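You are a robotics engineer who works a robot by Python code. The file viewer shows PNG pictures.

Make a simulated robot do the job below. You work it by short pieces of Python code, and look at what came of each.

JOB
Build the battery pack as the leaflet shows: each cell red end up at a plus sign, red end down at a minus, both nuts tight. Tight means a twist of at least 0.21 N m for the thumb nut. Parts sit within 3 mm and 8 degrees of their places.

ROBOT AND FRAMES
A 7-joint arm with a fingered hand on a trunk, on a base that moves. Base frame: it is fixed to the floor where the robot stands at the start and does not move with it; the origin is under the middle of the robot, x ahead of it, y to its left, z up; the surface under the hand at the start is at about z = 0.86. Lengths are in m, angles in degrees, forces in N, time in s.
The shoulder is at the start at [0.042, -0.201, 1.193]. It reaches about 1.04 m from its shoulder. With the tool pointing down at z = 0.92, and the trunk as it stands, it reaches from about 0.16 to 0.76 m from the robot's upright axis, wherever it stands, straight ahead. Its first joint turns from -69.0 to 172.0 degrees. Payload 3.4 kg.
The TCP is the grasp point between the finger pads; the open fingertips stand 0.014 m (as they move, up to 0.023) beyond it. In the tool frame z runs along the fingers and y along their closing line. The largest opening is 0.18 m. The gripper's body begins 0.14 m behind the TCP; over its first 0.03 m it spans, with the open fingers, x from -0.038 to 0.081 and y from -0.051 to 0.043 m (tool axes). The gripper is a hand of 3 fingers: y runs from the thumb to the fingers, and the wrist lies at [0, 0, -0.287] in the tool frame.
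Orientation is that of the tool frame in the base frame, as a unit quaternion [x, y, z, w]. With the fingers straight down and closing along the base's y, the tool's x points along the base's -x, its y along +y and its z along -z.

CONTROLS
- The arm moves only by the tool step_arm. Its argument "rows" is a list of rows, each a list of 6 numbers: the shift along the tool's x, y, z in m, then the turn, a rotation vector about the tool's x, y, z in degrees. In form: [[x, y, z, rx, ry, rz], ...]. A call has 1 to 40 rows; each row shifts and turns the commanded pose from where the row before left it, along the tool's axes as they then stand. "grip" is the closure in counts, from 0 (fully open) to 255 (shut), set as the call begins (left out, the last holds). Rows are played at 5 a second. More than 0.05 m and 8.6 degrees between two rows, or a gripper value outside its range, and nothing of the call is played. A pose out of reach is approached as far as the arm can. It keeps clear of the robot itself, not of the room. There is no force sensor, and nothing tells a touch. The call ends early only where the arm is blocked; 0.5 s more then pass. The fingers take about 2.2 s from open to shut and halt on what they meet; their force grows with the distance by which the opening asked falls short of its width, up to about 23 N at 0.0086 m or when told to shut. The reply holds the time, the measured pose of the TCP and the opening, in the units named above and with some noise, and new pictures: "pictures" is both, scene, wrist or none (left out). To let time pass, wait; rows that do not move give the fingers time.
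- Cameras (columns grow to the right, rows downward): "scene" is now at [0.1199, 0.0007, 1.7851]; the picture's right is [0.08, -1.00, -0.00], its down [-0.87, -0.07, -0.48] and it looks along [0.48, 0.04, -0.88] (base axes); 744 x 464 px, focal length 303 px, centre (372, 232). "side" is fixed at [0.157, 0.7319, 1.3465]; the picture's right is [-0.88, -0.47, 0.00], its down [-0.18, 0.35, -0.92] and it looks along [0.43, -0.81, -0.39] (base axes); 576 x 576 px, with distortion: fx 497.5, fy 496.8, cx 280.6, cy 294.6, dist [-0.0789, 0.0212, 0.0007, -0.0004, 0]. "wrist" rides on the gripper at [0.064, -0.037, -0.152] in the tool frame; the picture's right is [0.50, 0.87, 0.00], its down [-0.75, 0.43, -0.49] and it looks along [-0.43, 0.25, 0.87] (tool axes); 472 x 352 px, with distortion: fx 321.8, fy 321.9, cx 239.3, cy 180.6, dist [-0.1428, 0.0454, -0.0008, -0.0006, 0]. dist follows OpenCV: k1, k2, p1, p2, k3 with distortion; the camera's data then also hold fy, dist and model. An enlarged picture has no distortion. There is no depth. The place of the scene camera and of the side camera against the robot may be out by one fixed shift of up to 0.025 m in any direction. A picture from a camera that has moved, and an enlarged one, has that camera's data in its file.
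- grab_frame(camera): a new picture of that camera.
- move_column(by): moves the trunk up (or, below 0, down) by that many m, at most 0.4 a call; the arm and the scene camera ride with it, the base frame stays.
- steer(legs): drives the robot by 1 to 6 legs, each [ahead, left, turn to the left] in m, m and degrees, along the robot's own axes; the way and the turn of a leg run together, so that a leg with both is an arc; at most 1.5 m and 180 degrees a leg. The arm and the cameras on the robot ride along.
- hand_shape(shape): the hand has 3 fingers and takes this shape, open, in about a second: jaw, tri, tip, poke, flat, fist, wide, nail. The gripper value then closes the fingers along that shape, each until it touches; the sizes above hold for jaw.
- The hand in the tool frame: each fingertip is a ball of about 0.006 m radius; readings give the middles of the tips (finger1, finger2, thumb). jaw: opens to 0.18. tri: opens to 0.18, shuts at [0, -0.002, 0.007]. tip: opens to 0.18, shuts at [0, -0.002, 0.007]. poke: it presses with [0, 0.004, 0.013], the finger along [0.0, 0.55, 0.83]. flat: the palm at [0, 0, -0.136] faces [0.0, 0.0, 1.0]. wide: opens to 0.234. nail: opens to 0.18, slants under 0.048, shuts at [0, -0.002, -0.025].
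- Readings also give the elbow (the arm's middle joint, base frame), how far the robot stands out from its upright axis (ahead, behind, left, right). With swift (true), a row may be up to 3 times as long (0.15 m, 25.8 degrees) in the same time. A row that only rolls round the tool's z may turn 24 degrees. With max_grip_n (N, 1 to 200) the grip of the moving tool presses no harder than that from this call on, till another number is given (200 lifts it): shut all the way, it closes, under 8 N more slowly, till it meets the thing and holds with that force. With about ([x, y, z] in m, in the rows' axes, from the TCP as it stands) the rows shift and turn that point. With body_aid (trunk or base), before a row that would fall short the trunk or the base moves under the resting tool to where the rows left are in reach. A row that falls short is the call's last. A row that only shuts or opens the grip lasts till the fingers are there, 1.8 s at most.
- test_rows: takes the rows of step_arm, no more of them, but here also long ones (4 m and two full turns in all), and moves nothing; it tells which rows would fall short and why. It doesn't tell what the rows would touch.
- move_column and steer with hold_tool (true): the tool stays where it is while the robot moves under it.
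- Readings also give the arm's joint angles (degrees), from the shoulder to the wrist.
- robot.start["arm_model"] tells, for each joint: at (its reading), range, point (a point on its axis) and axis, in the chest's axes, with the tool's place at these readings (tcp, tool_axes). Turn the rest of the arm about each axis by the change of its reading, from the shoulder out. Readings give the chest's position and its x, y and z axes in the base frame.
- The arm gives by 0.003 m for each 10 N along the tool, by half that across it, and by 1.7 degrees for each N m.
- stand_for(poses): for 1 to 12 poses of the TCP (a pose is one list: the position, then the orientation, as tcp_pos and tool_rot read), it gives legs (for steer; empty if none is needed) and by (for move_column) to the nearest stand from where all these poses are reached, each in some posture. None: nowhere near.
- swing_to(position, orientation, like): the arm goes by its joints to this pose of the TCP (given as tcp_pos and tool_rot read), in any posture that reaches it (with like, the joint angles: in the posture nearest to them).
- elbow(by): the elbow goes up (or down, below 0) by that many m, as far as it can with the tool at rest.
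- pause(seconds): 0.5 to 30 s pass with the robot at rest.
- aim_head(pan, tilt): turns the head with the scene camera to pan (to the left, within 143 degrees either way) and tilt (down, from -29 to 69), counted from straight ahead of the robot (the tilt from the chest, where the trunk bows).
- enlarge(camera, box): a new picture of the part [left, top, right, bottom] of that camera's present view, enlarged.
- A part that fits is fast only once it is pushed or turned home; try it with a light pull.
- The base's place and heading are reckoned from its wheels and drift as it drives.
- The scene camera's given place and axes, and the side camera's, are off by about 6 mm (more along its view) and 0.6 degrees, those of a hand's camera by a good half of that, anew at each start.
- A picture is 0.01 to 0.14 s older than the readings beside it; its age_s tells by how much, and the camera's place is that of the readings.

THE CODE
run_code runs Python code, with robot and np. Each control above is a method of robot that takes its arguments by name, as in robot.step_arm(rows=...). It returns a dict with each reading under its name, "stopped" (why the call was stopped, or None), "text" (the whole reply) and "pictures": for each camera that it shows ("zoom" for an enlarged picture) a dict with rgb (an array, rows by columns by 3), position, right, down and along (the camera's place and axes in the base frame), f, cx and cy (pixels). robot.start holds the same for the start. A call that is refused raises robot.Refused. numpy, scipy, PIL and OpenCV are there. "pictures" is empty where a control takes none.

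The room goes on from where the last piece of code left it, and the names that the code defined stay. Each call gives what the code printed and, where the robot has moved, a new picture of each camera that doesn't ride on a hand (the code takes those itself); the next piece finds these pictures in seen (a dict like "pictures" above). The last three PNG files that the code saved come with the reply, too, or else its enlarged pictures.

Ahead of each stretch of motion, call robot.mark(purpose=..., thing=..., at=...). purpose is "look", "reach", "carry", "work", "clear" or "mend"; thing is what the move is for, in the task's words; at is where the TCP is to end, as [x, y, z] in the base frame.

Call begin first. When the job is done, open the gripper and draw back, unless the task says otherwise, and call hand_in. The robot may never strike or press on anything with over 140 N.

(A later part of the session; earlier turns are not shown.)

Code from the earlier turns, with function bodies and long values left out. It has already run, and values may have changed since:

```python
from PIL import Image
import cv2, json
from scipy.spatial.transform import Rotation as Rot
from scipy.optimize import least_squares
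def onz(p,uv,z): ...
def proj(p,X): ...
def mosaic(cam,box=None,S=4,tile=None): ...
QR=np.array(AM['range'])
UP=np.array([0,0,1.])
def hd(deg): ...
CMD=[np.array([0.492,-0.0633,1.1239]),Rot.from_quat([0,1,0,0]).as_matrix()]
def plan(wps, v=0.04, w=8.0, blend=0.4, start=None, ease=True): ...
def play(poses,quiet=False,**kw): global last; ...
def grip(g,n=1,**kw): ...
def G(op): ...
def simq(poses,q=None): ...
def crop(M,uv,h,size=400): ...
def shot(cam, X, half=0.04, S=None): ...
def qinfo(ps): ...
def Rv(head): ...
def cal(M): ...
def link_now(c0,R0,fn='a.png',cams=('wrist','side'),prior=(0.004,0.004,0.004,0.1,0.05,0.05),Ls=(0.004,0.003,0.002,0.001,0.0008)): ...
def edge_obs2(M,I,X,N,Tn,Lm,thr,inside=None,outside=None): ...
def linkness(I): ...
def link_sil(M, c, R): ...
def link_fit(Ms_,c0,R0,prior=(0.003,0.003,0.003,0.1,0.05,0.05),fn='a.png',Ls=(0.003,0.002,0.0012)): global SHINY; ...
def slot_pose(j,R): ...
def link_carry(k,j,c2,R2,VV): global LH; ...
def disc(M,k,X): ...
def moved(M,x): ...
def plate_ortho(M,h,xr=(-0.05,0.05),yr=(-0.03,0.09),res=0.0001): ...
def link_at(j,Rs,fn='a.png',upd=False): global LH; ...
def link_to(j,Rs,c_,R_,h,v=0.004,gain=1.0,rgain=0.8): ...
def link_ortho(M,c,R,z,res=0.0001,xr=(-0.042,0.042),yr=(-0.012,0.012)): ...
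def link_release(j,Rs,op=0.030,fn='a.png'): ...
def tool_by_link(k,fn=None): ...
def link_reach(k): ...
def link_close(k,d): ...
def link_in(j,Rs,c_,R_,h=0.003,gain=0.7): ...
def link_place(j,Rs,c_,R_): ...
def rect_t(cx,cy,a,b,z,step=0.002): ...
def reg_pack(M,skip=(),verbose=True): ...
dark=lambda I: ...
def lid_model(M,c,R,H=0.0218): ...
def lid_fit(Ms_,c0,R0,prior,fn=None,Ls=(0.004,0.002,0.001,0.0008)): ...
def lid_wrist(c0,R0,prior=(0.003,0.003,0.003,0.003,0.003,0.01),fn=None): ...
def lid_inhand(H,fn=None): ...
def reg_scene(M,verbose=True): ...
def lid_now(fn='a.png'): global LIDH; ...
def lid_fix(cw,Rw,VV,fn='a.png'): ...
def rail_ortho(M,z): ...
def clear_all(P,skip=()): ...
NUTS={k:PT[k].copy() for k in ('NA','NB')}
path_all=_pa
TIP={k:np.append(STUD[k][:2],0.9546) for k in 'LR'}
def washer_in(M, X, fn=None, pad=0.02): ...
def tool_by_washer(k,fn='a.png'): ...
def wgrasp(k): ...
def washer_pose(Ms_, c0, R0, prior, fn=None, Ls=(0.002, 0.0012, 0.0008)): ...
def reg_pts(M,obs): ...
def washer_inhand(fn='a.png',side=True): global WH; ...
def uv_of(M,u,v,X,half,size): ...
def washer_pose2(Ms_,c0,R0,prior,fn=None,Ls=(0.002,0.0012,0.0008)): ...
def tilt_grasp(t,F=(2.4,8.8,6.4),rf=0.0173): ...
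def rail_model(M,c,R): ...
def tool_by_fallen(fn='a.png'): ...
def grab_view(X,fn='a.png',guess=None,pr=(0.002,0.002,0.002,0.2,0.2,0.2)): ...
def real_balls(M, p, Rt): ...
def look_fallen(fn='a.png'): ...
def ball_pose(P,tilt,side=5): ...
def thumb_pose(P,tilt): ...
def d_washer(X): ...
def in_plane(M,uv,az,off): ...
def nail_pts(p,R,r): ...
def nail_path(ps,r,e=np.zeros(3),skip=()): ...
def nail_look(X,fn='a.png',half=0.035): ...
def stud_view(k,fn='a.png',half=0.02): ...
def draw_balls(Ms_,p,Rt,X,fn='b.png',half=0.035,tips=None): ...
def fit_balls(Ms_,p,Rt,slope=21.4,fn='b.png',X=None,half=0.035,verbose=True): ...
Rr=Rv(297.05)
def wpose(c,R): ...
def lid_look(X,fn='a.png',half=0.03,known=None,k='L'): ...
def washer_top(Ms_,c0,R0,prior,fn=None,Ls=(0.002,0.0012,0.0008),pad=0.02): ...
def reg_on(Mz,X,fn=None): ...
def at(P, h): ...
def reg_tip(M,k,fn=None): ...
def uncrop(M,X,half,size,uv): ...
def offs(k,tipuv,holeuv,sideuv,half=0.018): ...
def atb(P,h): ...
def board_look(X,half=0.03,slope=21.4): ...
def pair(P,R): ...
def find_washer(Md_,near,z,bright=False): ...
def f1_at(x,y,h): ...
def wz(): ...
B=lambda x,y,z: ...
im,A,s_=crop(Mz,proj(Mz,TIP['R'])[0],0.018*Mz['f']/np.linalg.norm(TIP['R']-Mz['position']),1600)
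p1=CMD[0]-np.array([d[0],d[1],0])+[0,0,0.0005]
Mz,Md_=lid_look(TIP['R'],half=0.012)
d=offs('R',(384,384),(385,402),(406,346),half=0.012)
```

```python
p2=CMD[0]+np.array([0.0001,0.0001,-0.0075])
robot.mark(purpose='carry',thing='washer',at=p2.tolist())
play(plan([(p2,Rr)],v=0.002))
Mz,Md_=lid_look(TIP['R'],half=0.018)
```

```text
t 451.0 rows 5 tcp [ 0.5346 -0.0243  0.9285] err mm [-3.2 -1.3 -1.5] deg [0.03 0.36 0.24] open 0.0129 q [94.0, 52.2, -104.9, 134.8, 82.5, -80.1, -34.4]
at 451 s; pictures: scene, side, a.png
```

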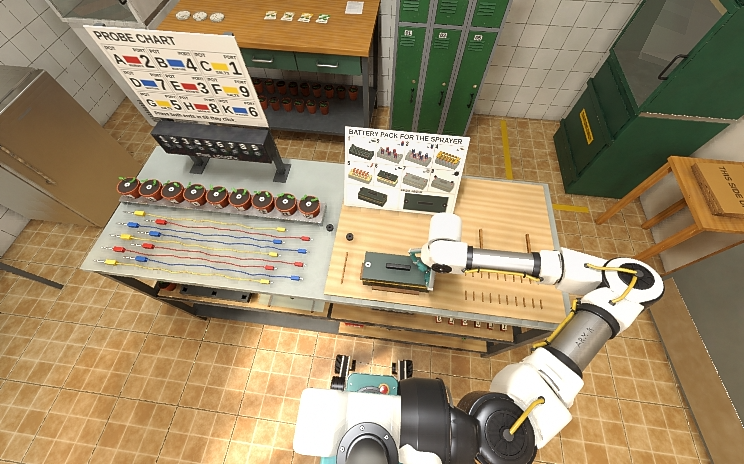

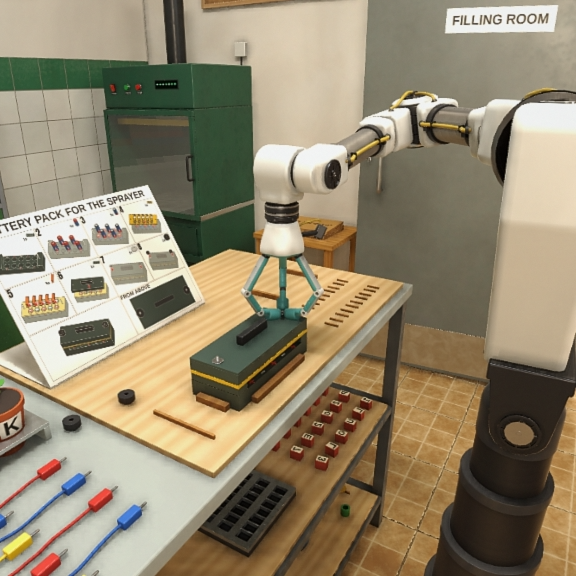

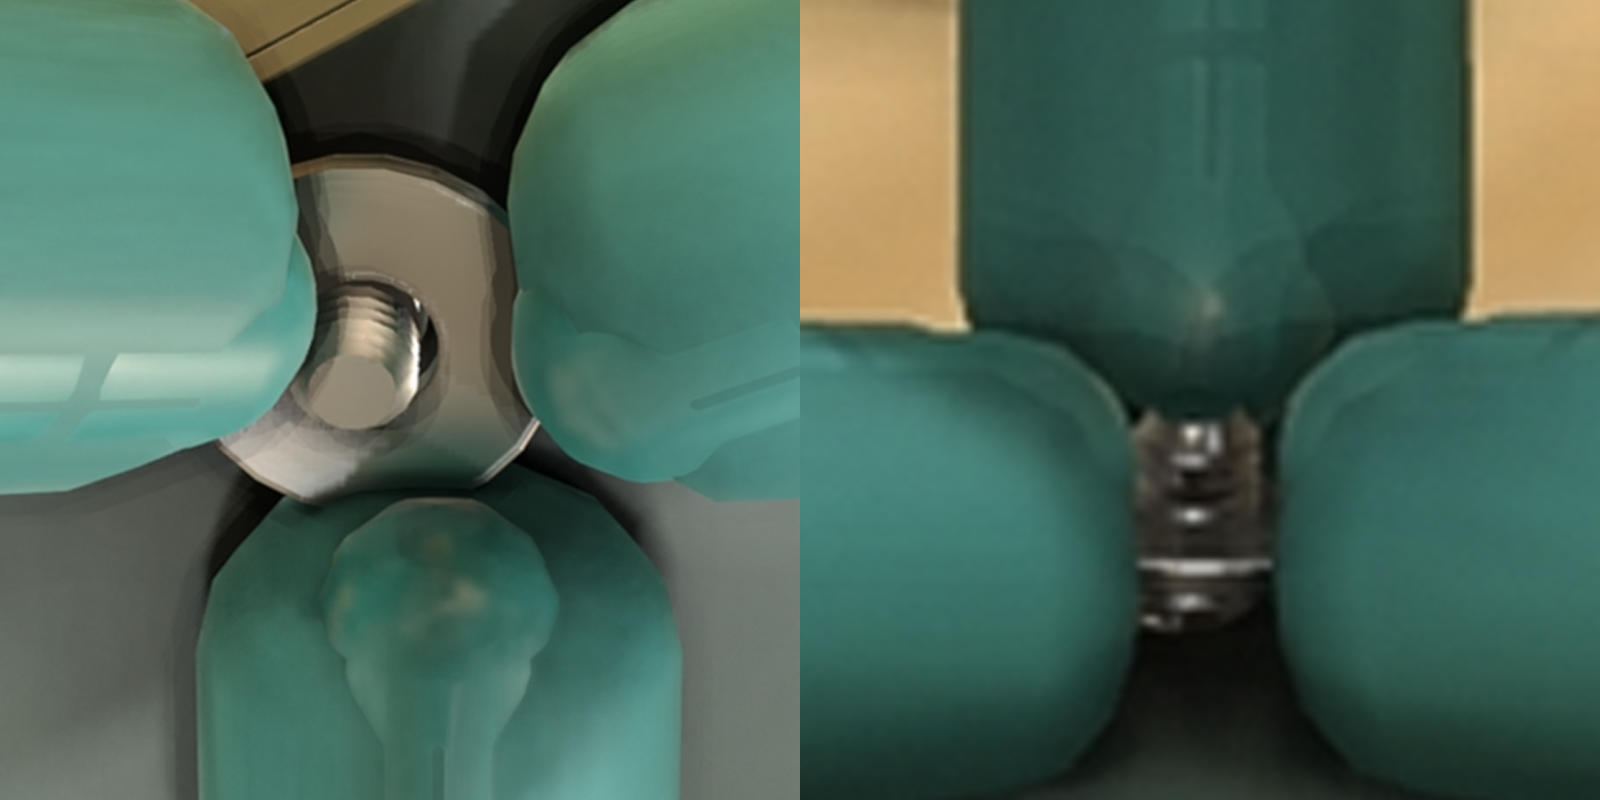

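```python
print(NUTS)
ims=[]
for k,c_ in NUTS.items():
    row=[]
    for cam in ('side','scene'):
        M=cal(shot(cam,c_,0.04)); im,A,s_=crop(M,proj(M,c_)[0],0.025*M['f']/np.linalg.norm(c_-M['position']),500)
        th=np.linspace(0,2*np.pi,24,endpoint=False)
        for rr,dz in ((0.0135,0),(0.0135,-0.012)):
            for q in proj(M,c_+np.stack([rr*np.cos(th),rr*np.sin(th),0*th+dz],1)): u=A@np.append(q,1); cv2.circle(im,(int(round(u[0])),int(round(u[1]))),1,(255,0,0),-1)
        row.append(im)
    ims.append(np.hstack(row))
Image.fromarray(np.vstack(ims)).save('a.png')
M=robot.enlarge(camera='scene',box=[340,120,470,220])['pictures']['zoom']; Image.fromarray(M['rgb']).resize((1300,int(1300*M['rgb'].shape[0]/M['rgb'].shape[1])),Image.BICUBIC).save('b.png')
```

```text
{'NA': array([0.679 , 0.2509, 0.89  ]), 'NB': array([0.718 , 0.3319, 0.8784])}
at 451 s; pictures: a.png, b.png
```

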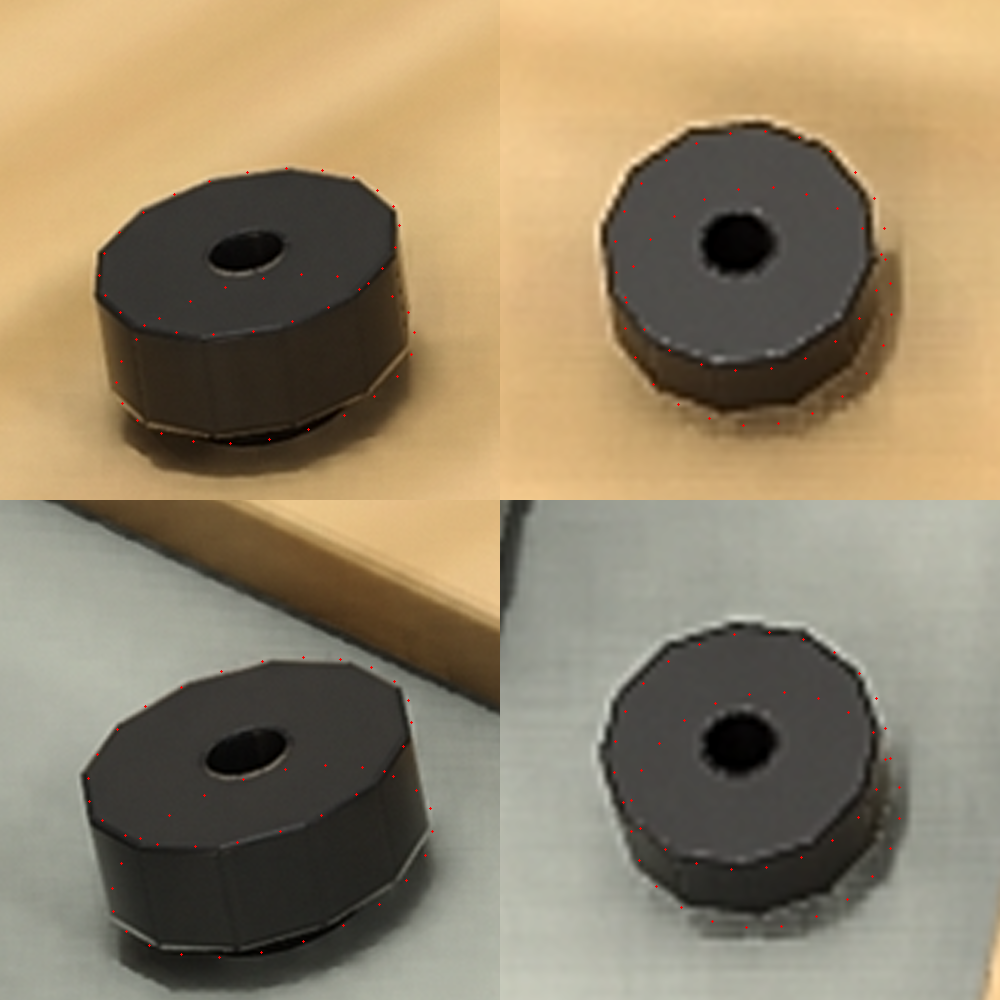

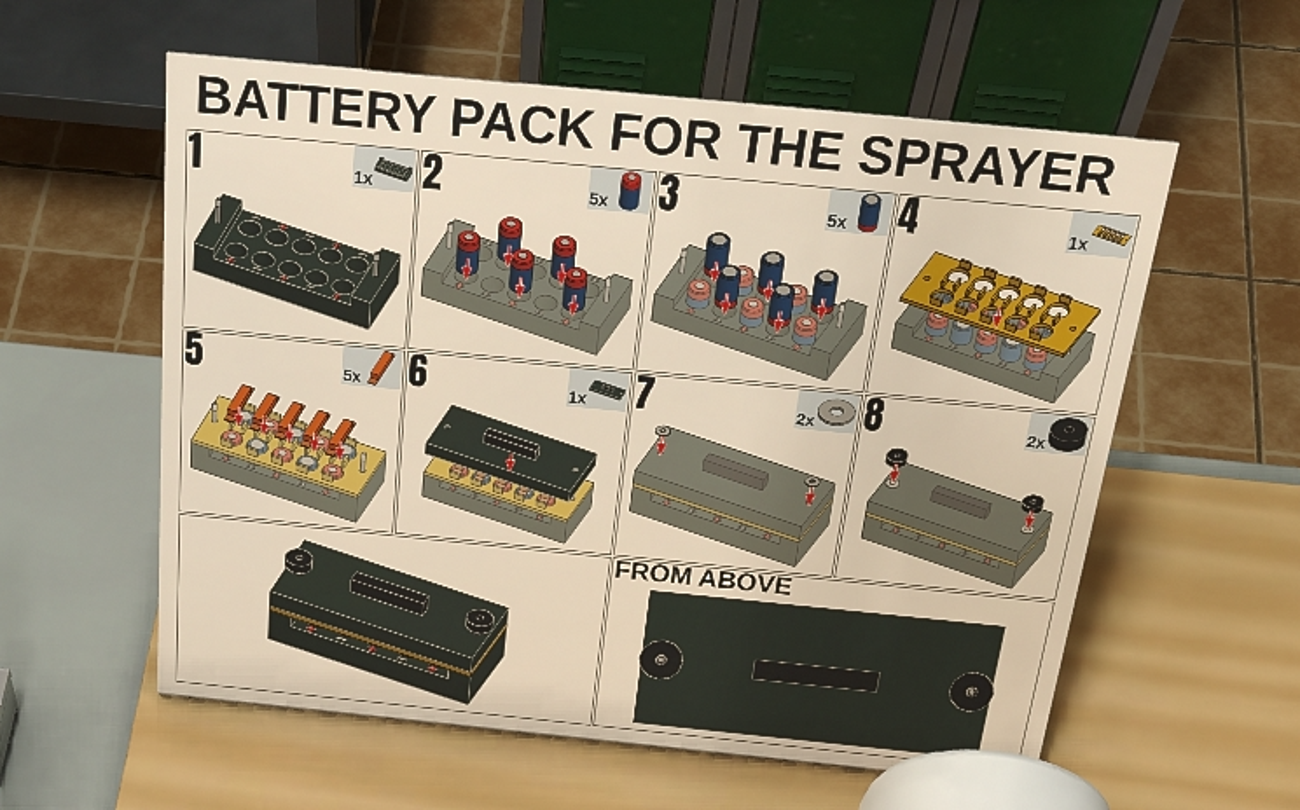

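```python
NR,NH=0.0135,0.011
def nut_model(M,c,R,NR_=None,NH_=None):
    # silhouette of a 12-sided prism; c = middle of the top, corners at k*30 deg
    r=NR_ or NR; h=NH_ or NH; cam=R.T@(M['position']-c); P=[];N=[];T=[]
    V=np.array([hd(30*k)*r for k in range(12)]); fn=np.array([hd(30*k+15) for k in range(12)]); vis=((cam-V)*fn).sum(1)>0
    for k in range(12):
        A,B_=V[k],V[(k+1)%12]; t=(B_-A)/np.linalg.norm(B_-A)
        for s in (0.2,0.4,0.6,0.8):
            P.append(A+(B_-A)*s-[0,0,h*vis[k]]); T.append(t); N.append(fn[k])
        if vis[k]!=vis[k-1]:
            for s in (0.2,0.35,0.5,0.65,0.8): P.append(A-[0,0,h*s]); T.append(UP); N.append(hd(30*k))
    return np.array(P),np.array(N),np.array(T)
Rz=lambda a: Rot.from_euler('z',a,degrees=True).as_matrix()
NS={k:cal(shot('side',c_,0.03)) for k,c_ in NUTS.items()}
for i,(k,c_) in enumerate(NUTS.items()):
    M=NS[k]; im,A,s_=crop(M,proj(M,c_-[0,0,0.006])[0],0.018*M['f']/np.linalg.norm(c_-M['position']),900)
    im=(255*(im/255.)**0.6).astype(np.uint8); Image.fromarray(im).save('ab'[i]+'.png')
```

```text
at 451 s; pictures: a.png, b.png
```

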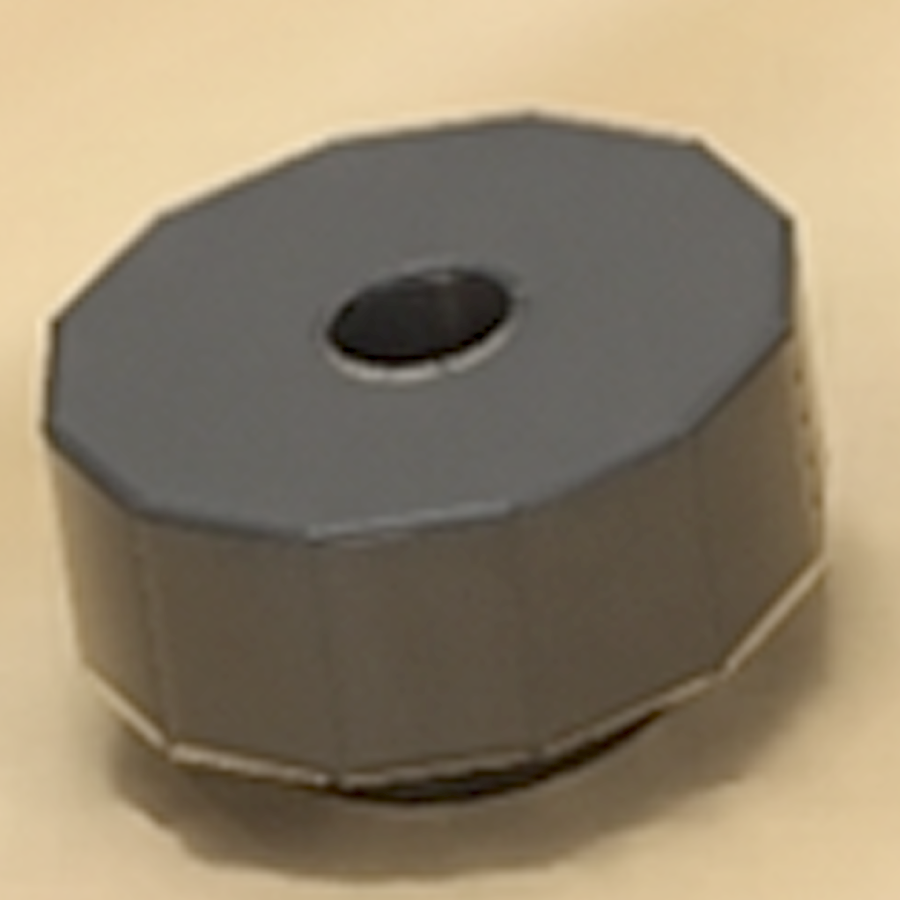

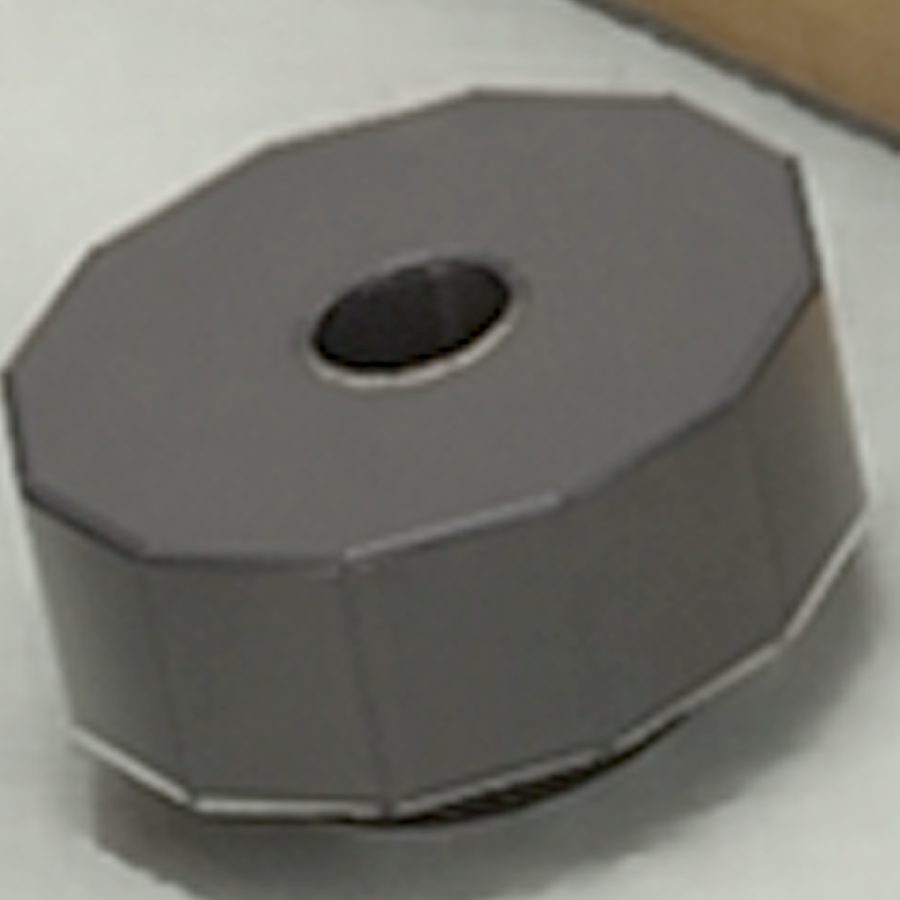

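```python
cor={'NA':[(50,432),(137,512),(312,540),(515,512),(688,434),(790,326),(792,220),(697,142),(530,113),(332,143),(158,217),(54,322)],
     'NB':[(24,493),(142,557),(345,562),(565,497),(742,390),(820,268),(796,160),(675,96),(478,91),(268,148),(94,250),(6,376)]}
bot={'NA':{1:(168,752),2:(333,783),3:(540,755),4:(720,677),5:(826,562)},'NB':{0:(70,737),1:(192,808),2:(388,815),3:(605,753),4:(783,645),5:(868,520)}}
NY={}
for k,c_ in NUTS.items():
    M=NS[k]; X=c_-[0,0,0.006]
    U=np.array([uncrop(M,X,0.018,900,u) for u in cor[k]]); Ub={i:uncrop(M,X,0.018,900,u) for i,u in bot[k].items()}
    P0=np.array([onz(M,u,c_[2]) for u in U]); a0=np.degrees(np.arctan2(*(P0[0]-P0.mean(0))[[1,0]]))
    def res(x):
        V=np.array([np.array([x[0],x[1],c_[2]])+hd(x[2]+30*i)*x[3] for i in range(12)])
        return np.concatenate([(proj(M,V)-U).ravel()]+[proj(M,V[i]-[0,0,x[4]])[0]-u for i,u in Ub.items()])
    f=least_squares(res,[c_[0],c_[1],a0,0.0135,0.011],x_scale=[1e-3,1e-3,1,1e-3,1e-3]); print(k,f.x,'flats at',(f.x[2]+15)%30,np.abs(f.fun).max()); NY[k]=f.x
    for nm,u in (('collar',{'NA':(440,805),'NB':(470,822)}[k]),):
        zs=0.8733 if k=='NA' else 0.861; q=onz(M,uncrop(M,X,0.018,900,u),zs); print('  collar radius if on the surface',np.linalg.norm(q[:2]-f.x[:2]))
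```

```text
NA [ 0.6788  0.2515 57.1409  0.0138  0.0106] flats at 12.140944376790713 1.4747545416189496
  collar radius if on the surface 0.00672675034990252
NB [ 0.7178  0.3325 69.9879  0.0138  0.0108] flats at 24.98785353641226 1.0360074669014807
  collar radius if on the surface 0.005890897083003847
at 451 s; pictures: none, as the robot has not moved
```

```python
NR=0.0138
for k in NUTS: NUTS[k][:2]=NY[k][:2]
hA=42.1; RA=Rv(hA)
P1=np.array([0.615,0.195,1.005])
ps1=plan([(CMD[0]+[0,0,0.035],Rr,0.015),(np.array([0.555,0.03,0.995]),Rv(322)),(P1,RA)],v=0.035,w=8)
print(qinfo(ps1),nail_path(ps1,0.0195))
hov=NUTS['NA']+[0,0,0.03]
ps2=plan([(hov+[-0.008,-0.008,0.03],RA),(hov,RA)],v=0.02,start=(P1,RA))
Q=simq(ps1+ps2); print(np.round(Q[[len(ps1)-1,-1]]))
sv=list(CMD); CMD[0],CMD[1]=P1,RA
print(len(ps2),path_all([(P1,RA)],0.096),path_all(ps2,np.maximum(0.03,0.096-0.008*np.arange(len(ps2)))))
CMD[0],CMD[1]=sv
for h in (57,):
    for k in 'LR':
        print(k,np.round(simq(ps1+plan([(TIP[k]+[0,0,0.02],Rv(h))],start=(P1,RA)))[-1]))
print(QR)
```

```text
{'rows': 17, 'elbow': np.float64(134.0), 'q6': np.float64(-85.0), 'q7': np.float64(-134.0), 'ikerr': np.float64(0.0)} {'pack': 6.1, 'handle': 15.0, 'stud': 6.2}
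[[  97.   18.  -95.  107.   95.  -85. -134.    0.]
 [  89.    5.  -99.   85.   89.  -81. -143.    0.]]
8 {} {}
L [  95.   23.  -97.  121.   91.  -83. -139.    0.]
R [  97.   53. -100.  134.   89.  -84. -156.    0.]
[[ -66.  170.]
 [ -23.  147.]
 [-147.  147.]
 [   2.  144.]
 [-164.  164.]
 [-115.  115.]
 [-172.  172.]]
at 451 s; pictures: none, as the robot has not moved
```

```python
robot.mark(purpose='clear',thing='washer',at=(CMD[0]+[0,0,0.035]).tolist())
grip(G(0.0265),1,max_grip_n=200)
robot.mark(purpose='reach',thing='thumb nut',at=P1.tolist())
play(ps1)
r=robot.hand_shape(shape='jaw'); last=r; print(r['text'][:600])
Md_=cal(shot('side',TIP['R'],0.04)); Ms=cal(shot('scene',TIP['R'],0.04))
X=TIP['R']-[0,0,0.006]
Image.fromarray(np.hstack([crop(M,proj(M,X)[0],0.025*M['f']/np.linalg.norm(X-M['position']),700)[0] for M in (Md_,Ms)])).save('a.png')
```

```text
t 452.0 rows 1 tcp [ 0.5343 -0.0242  0.9283] err mm [-3.5 -1.2 -1.7] deg [0.03 0.36 0.24] open 0.0269 q [93.9, 52.2, -104.9, 134.8, 82.5, -80.1, -34.4]
t 455.9 rows 17 tcp [0.6118 0.1966 1.0027] err mm [-3.2  1.6 -2.3] deg [0.19 0.42 0.25] open 0.0271 q [97.0, 17.7, -94.9, 107.6, 94.7, -85.4, -132.9]
time: 456.8
tcp_pos: [0.6118, 0.1964, 1.0029]
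tool_rot: [0.915, -0.404, -0.003, 0.0]
opening: 0.1784
shape: jaw
fingertips: [[0.0833, 0.0484, 0.0071], [-0.0823, 0.0479, 0.0073], [0.0003, -0.0955, 0.0081]]
joint angles: [97.0, 17.8, -94.9, 107.7, 94.6, -85.3, -132.8]
elbow: [0.508, -0.1517, 1.3216]
trunk travel left (down, up): [-0.386, 0.156]
robot x, y, heading: [0.1054, 0.1338, -0.2]
stands out: [0.601, 0.279, 0.268, 0.351]
chest position: [0.1179, 0.131, 1.2825]
chest axes: [[0.9998, -0.0014, -0.0219], [0.0015, 1.0, 0.0023], [0.0219, -0.0024, 0.9998]]
head pan, tilt: [4.7, 61.1]
at 457 s; pictures: scene, side, a.png
```

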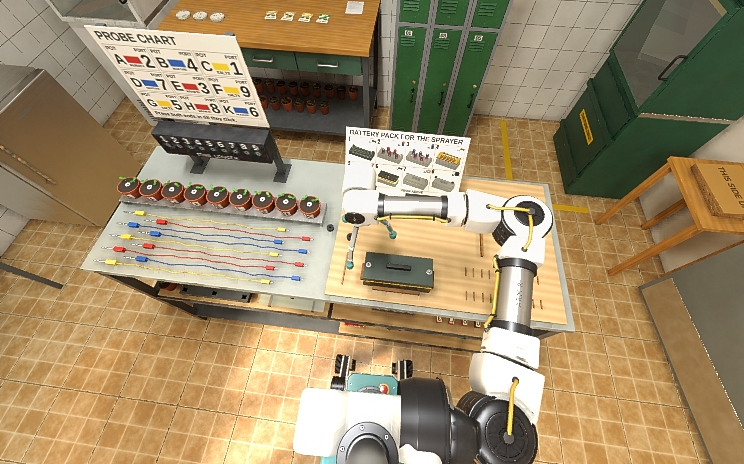

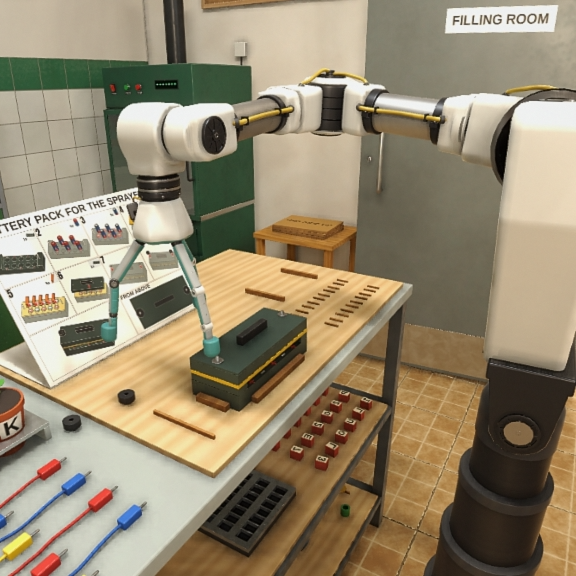

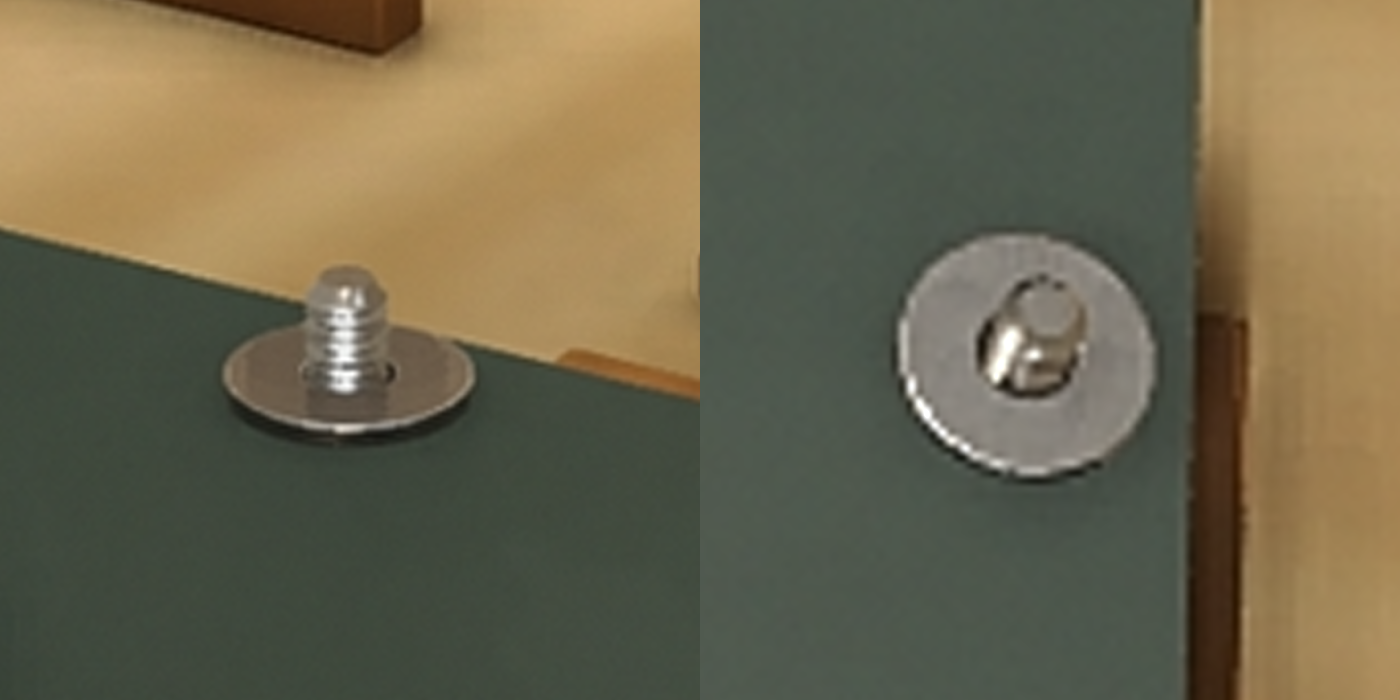

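```python
SREF={'R':Md_,'L':cal(shot('side',TIP['L'],0.04))}
hov=NUTS['NA']+[-0.0005,-0.001,0.02]
ps2=plan([(hov+[-0.008,-0.008,0.035],RA),(hov,RA)],v=0.018)
robot.mark(purpose='reach',thing='thumb nut',at=hov.tolist())
play(ps2,grip=G(0.046))
def nut_look(X,fn='a.png',half=0.03,c=None,R=None):
    Mz=cal(mosaic('wrist',[165,110,315,260],5)); Md_=cal(shot('side',X,0.04)); ims=[]
    for M in (Mz,Md_):
        im,A,_=crop(M,proj(M,X)[0],half*M['f']/np.linalg.norm(X-M['position']),800); im=(255*(im/255.)**0.7).astype(np.uint8)
        if c is not None:
            for q in proj(M,c+np.array([hd(30*i)*NR for i in range(12)]+[[0,0,0]])@R.T): u=A@np.append(q,1); cv2.circle(im,(int(round(u[0])),int(round(u[1]))),2,(255,0,0),-1)
        ims.append(im)
    Image.fromarray(np.hstack(ims)).save(fn); return Mz,Md_
Mz,Md_=nut_look(NUTS['NA'],c=NUTS['NA'],R=Rz(NY['NA'][2]))
```

```text
t 459.1 rows 9 tcp [0.6746 0.252  0.9104] err mm [-3.7  1.5  0.4] deg [0.14 0.31 0.25] open 0.041 q [89.5, 6.0, -99.7, 86.7, 89.2, -80.0, -141.5]
at 459 s; pictures: scene, side, a.png
```

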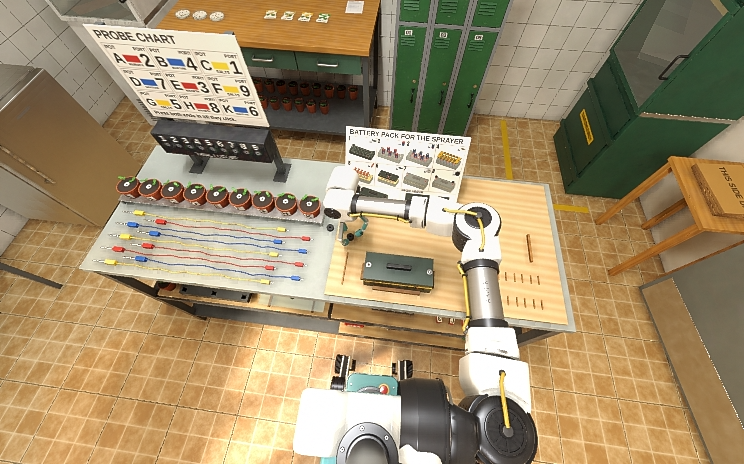

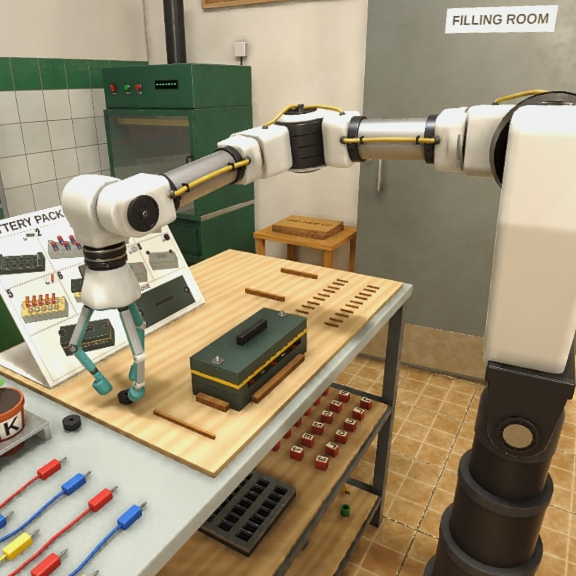

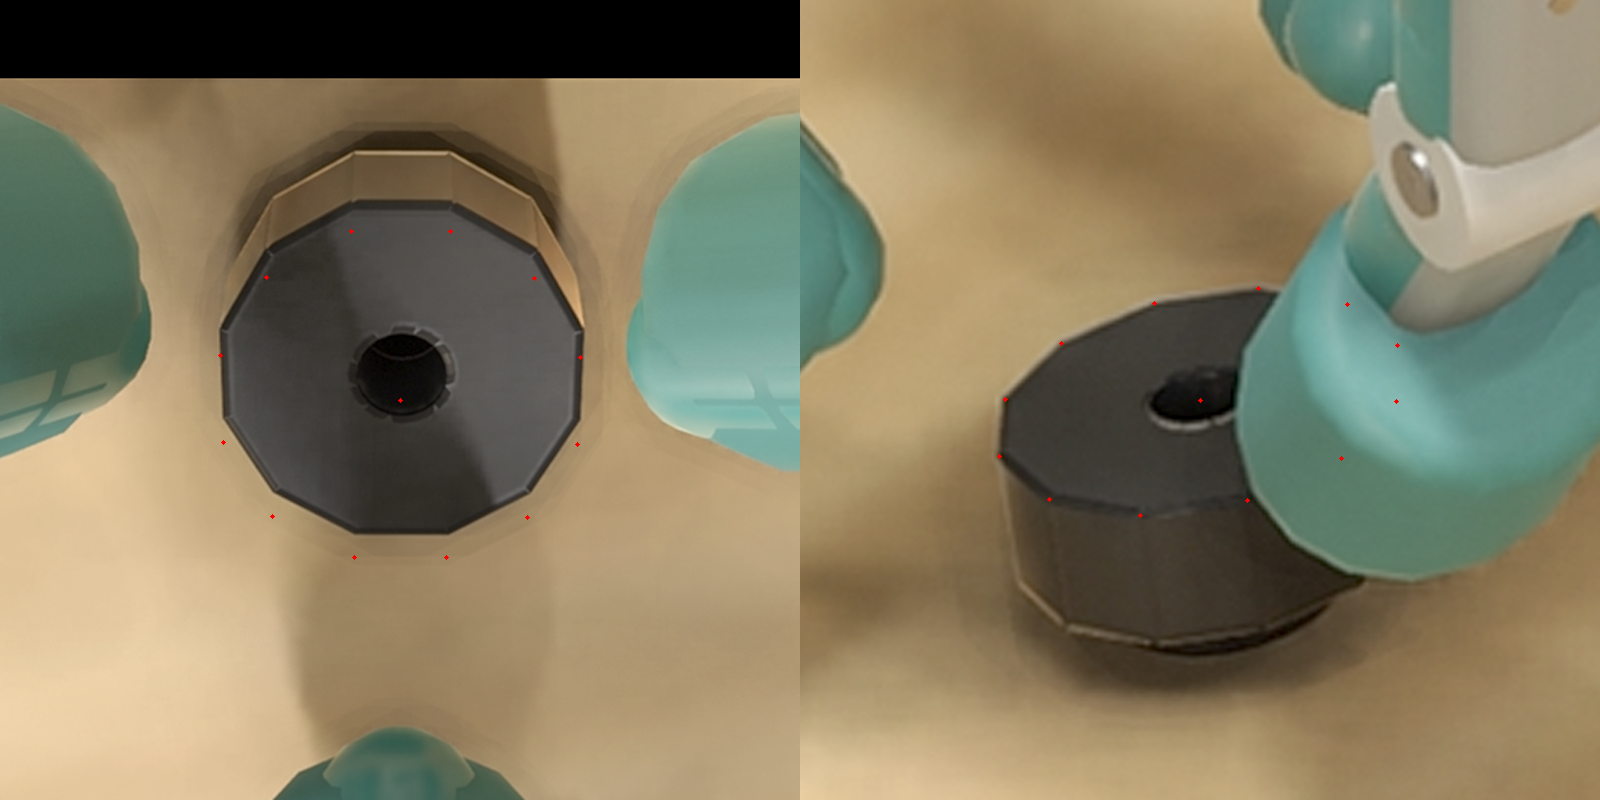

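```python
X=NUTS['NA']
cw_=[(452,202),(353,202),(267,250),(221,330),(224,417),(274,491),(355,534),(448,534),(528,492),(580,419),(584,331),(537,250)]
U=np.array([uncrop(Mz,X,0.03,800,u) for u in cw_])
M=NS['NA']; Us=np.array([uncrop(M,np.array([0.679,0.2509,0.884]),0.018,900,u) for u in cor['NA']])
P0=np.array([onz(Mz,u,X[2]) for u in U]); an=np.degrees(np.arctan2(*(P0-P0.mean(0))[:,[1,0]].T)); print(np.round(an))
idx=np.round((an-NY['NA'][2])/30).astype(int)%12
def res(x):
    V=np.array([x[:3]+hd(x[3]+30*i)*x[4] for i in range(12)])
    return np.concatenate([(proj(M,V)-Us).ravel()/M['f']*0.8,(proj(Mz,V[idx])-U).ravel()/Mz['f']*0.18])*1000
f=least_squares(res,[*X,NY['NA'][2],NR],x_scale=[1e-3]*3+[1,1e-3]); print(f.x,np.abs(f.fun).max())
Bb=fit_balls([Mz,Md_],CMD[0],CMD[1],slope=48,X=X)
print('balls mean',Bb.mean(0),'minus CMD',(Bb.mean(0)-CMD[0])*1000, last['fingertips'])
```

```text
[ -33.   -3.   27.   57.   87.  117.  147.  177. -153. -123.  -93.  -63.]
[ 0.6802  0.2506  0.889  57.3222  0.0139] 0.48810447530347123
   balls n [[27, 16], [18, 8], [13, 20]] common shift [-0.4  0.6  2.9] each [[0.5, -1.4, 3.3], [-2.0, 1.1, 3.4], [0.4, 2.3, 2.2]]
balls mean [0.6788 0.2519 0.907 ] minus CMD [ 0.443  1.449 -2.985] [[0.0193, 0.0107, 0.006], [-0.0197, 0.0109, 0.0054], [0.0002, -0.0249, 0.0064]]
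at 459 s; pictures: b.png
```

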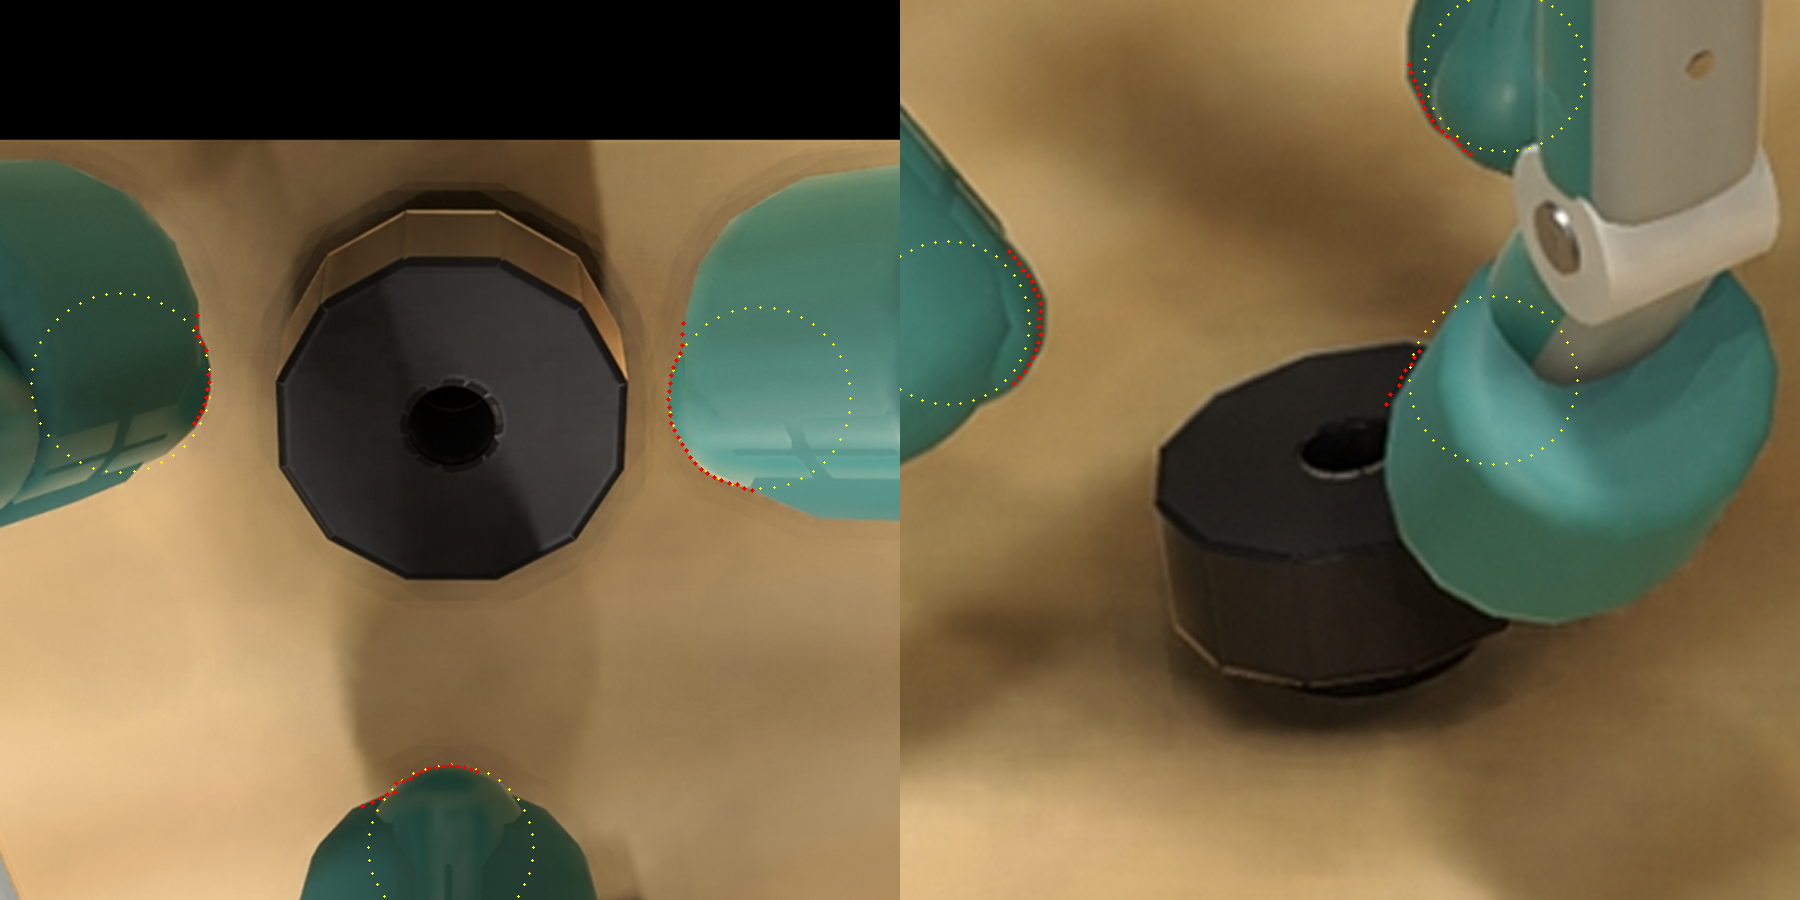

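```python
NR=0.0139; NUTS['NA']=f.x[:3].copy(); cA=f.x[:3].copy(); yawA=f.x[3]
pg=np.array([CMD[0][0]+0.0014,CMD[0][1]-0.0012,0.888])
robot.mark(purpose='reach',thing='thumb nut',at=pg.tolist())
play(plan([(pg+[0,0,0.011],RA),(pg,RA)],v=0.007))
Mz,Md_=nut_look(cA,c=cA,R=Rz(yawA)); print(last['fingertips'])
```

```text
t 460.5 rows 5 tcp [0.675  0.2502 0.8866] err mm [-4.7  0.9 -1.4] deg [0.14 0.31 0.25] open 0.0458 q [87.5, 5.7, -100.7, 85.5, 87.4, -78.6, -142.0]
[[0.0255, 0.0137, 0.0068], [-0.026, 0.0153, 0.0072], [-0.0002, -0.0287, 0.0068]]
at 460 s; pictures: scene, side, a.png
```

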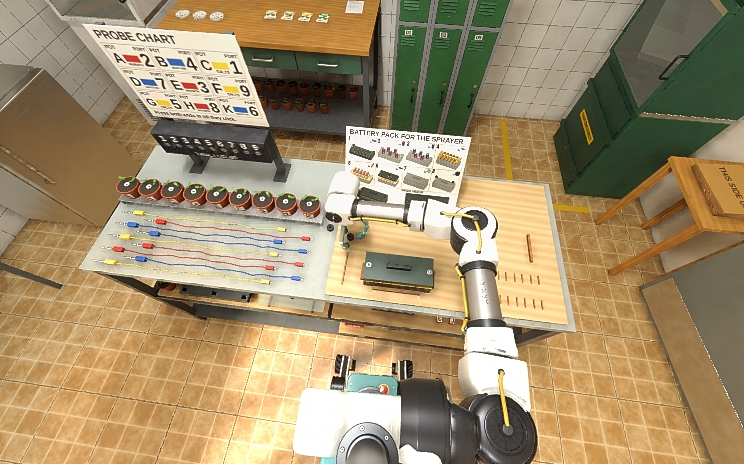

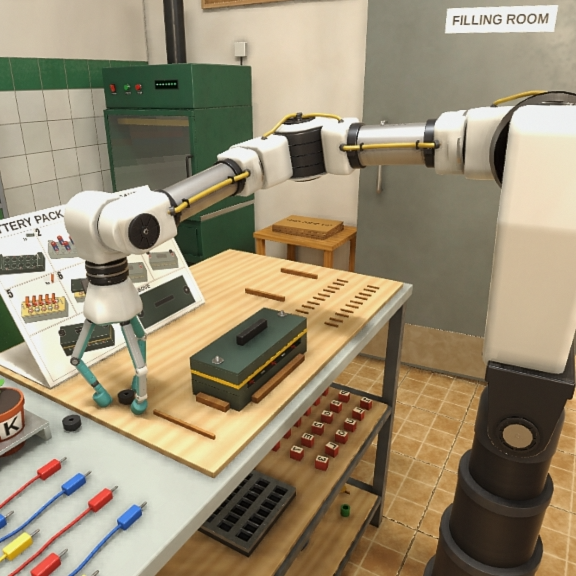

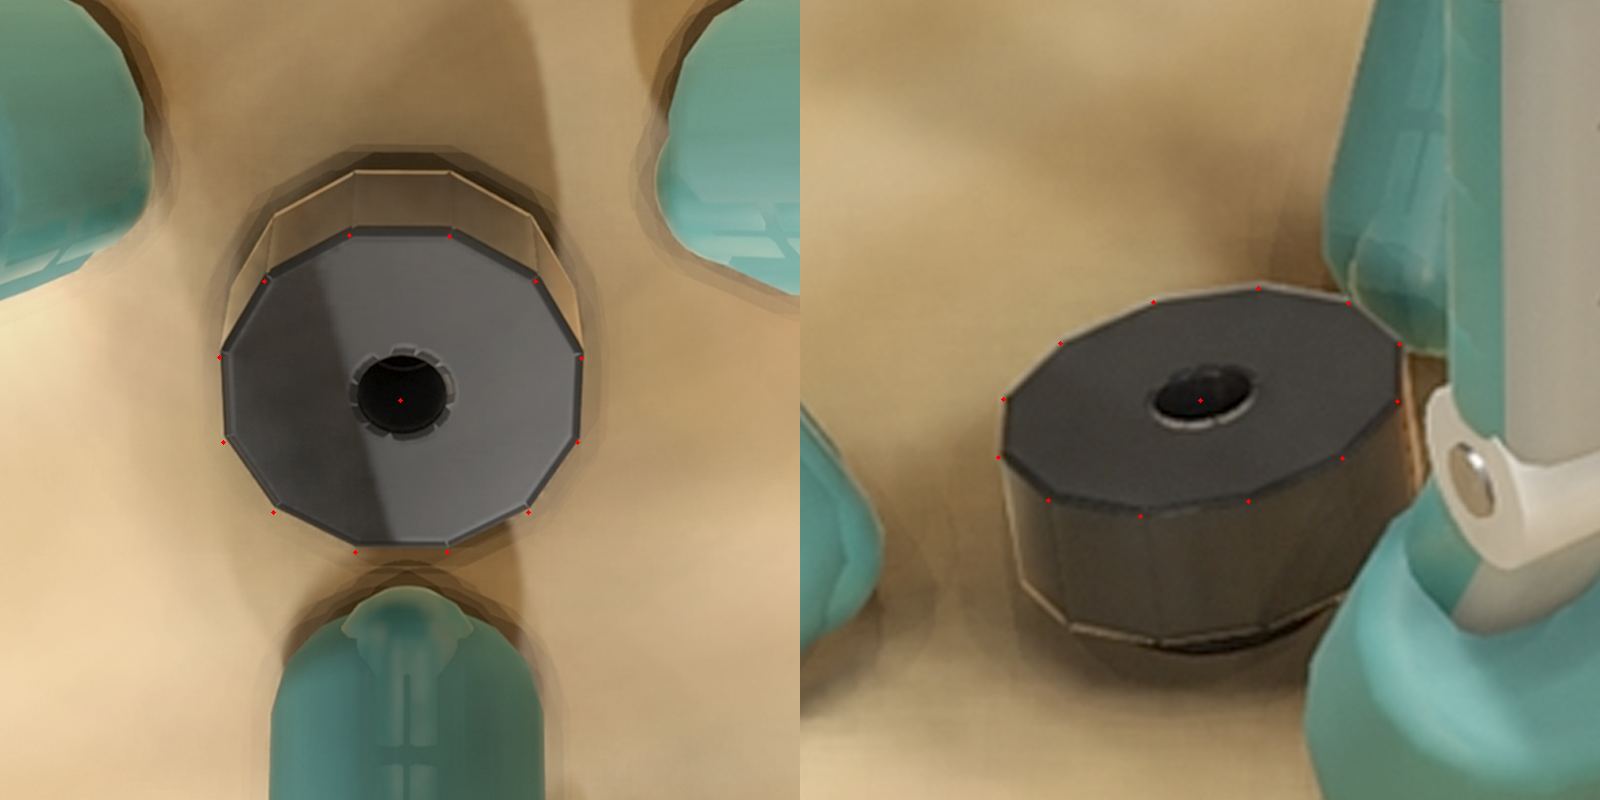

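```python
Mz=cal(mosaic('wrist',[140,90,340,290],4)); Md_=cal(shot('side',cA,0.05))
Bb=fit_balls([Mz,Md_],CMD[0],CMD[1],slope=48,X=cA,half=0.045)
print('balls',Bb,'mean - nut top',(Bb.mean(0)-cA)*1000)
```

```text
balls n [[27, 10], [2, 10], [27, 20]] common shift [1.2 1.5 0.7] each [[0.6, 0.9, 2.0], [1.9, 2.5, 0.6], [1.0, 1.1, -0.4]]
balls [[0.6874 0.2221 0.8832]
 [0.6529 0.2607 0.8814]
 [0.702  0.2697 0.8808]] mean - nut top [ 0.5959  0.2173 -7.1474]
at 460 s; pictures: b.png
```

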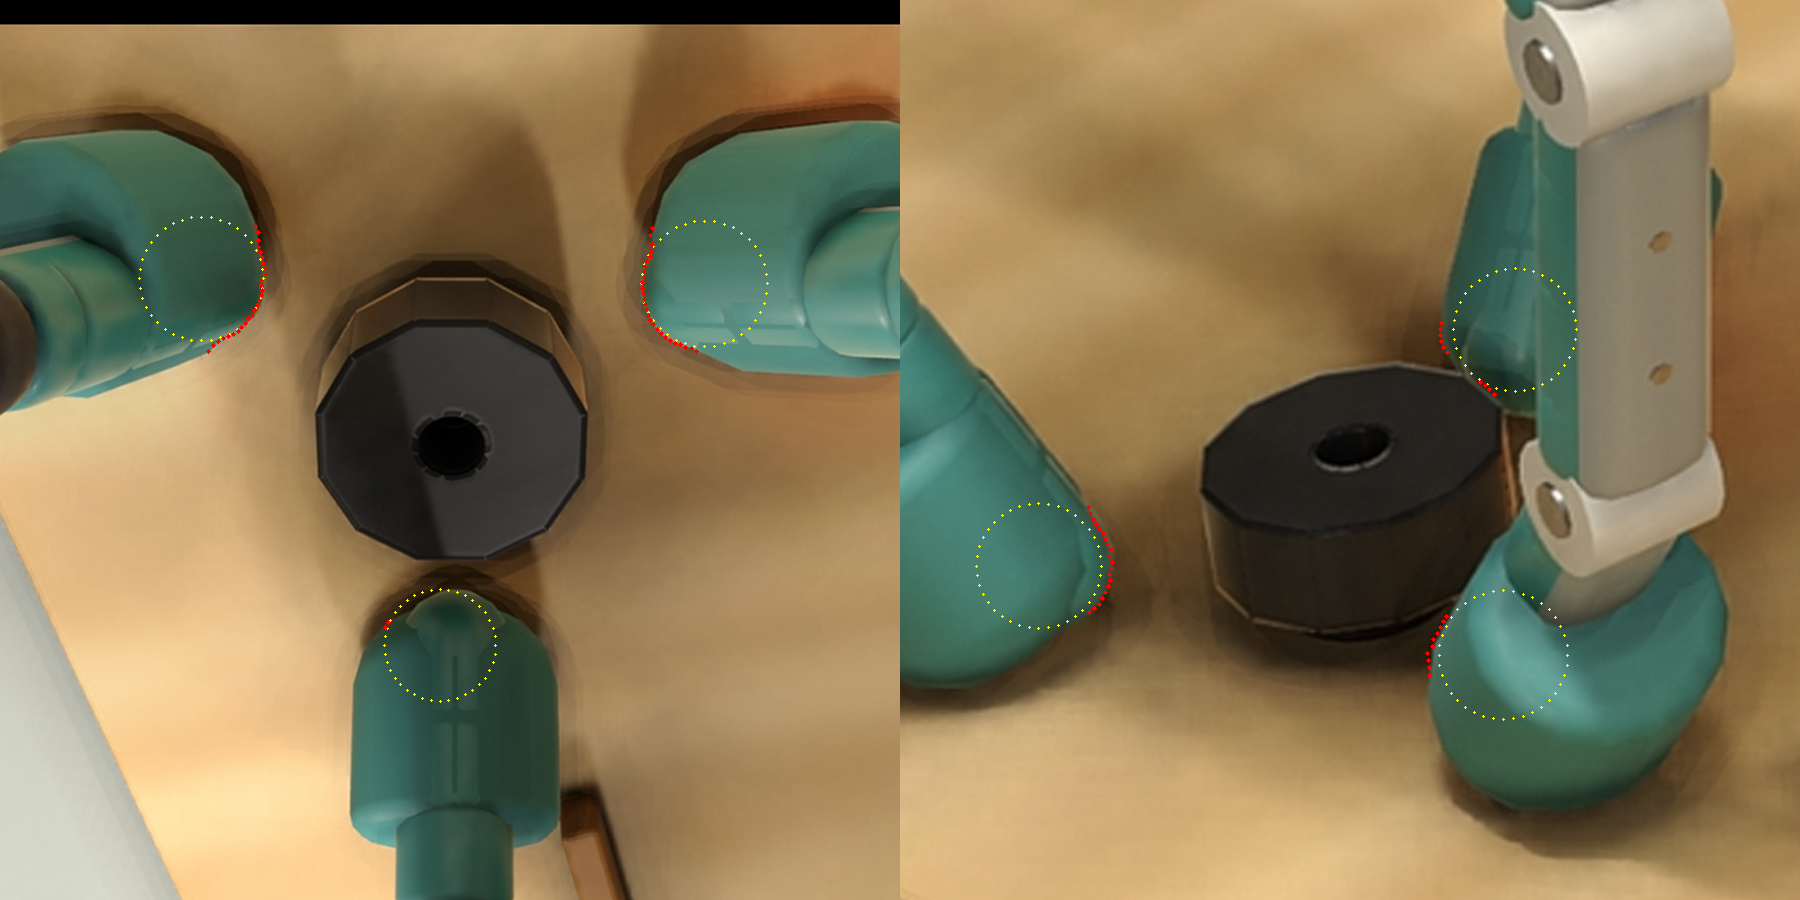

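```python
grip(G(0.016),1,max_grip_n=8); print(last['fingertips'])
Mz,Md_=nut_look(cA,c=cA,R=Rz(yawA))
```

```text
t 461.7 rows 1 tcp [0.6751 0.25   0.8866] err mm [-4.6  0.7 -1.4] deg [0.14 0.31 0.25] open 0.0245 q [87.5, 5.7, -100.7, 85.5, 87.4, -78.6, -142.0]
[[0.0155, 0.0076, 0.0075], [-0.0158, 0.0095, 0.007], [0.0007, -0.0157, 0.0066]]
at 462 s; pictures: scene, side, a.png
```

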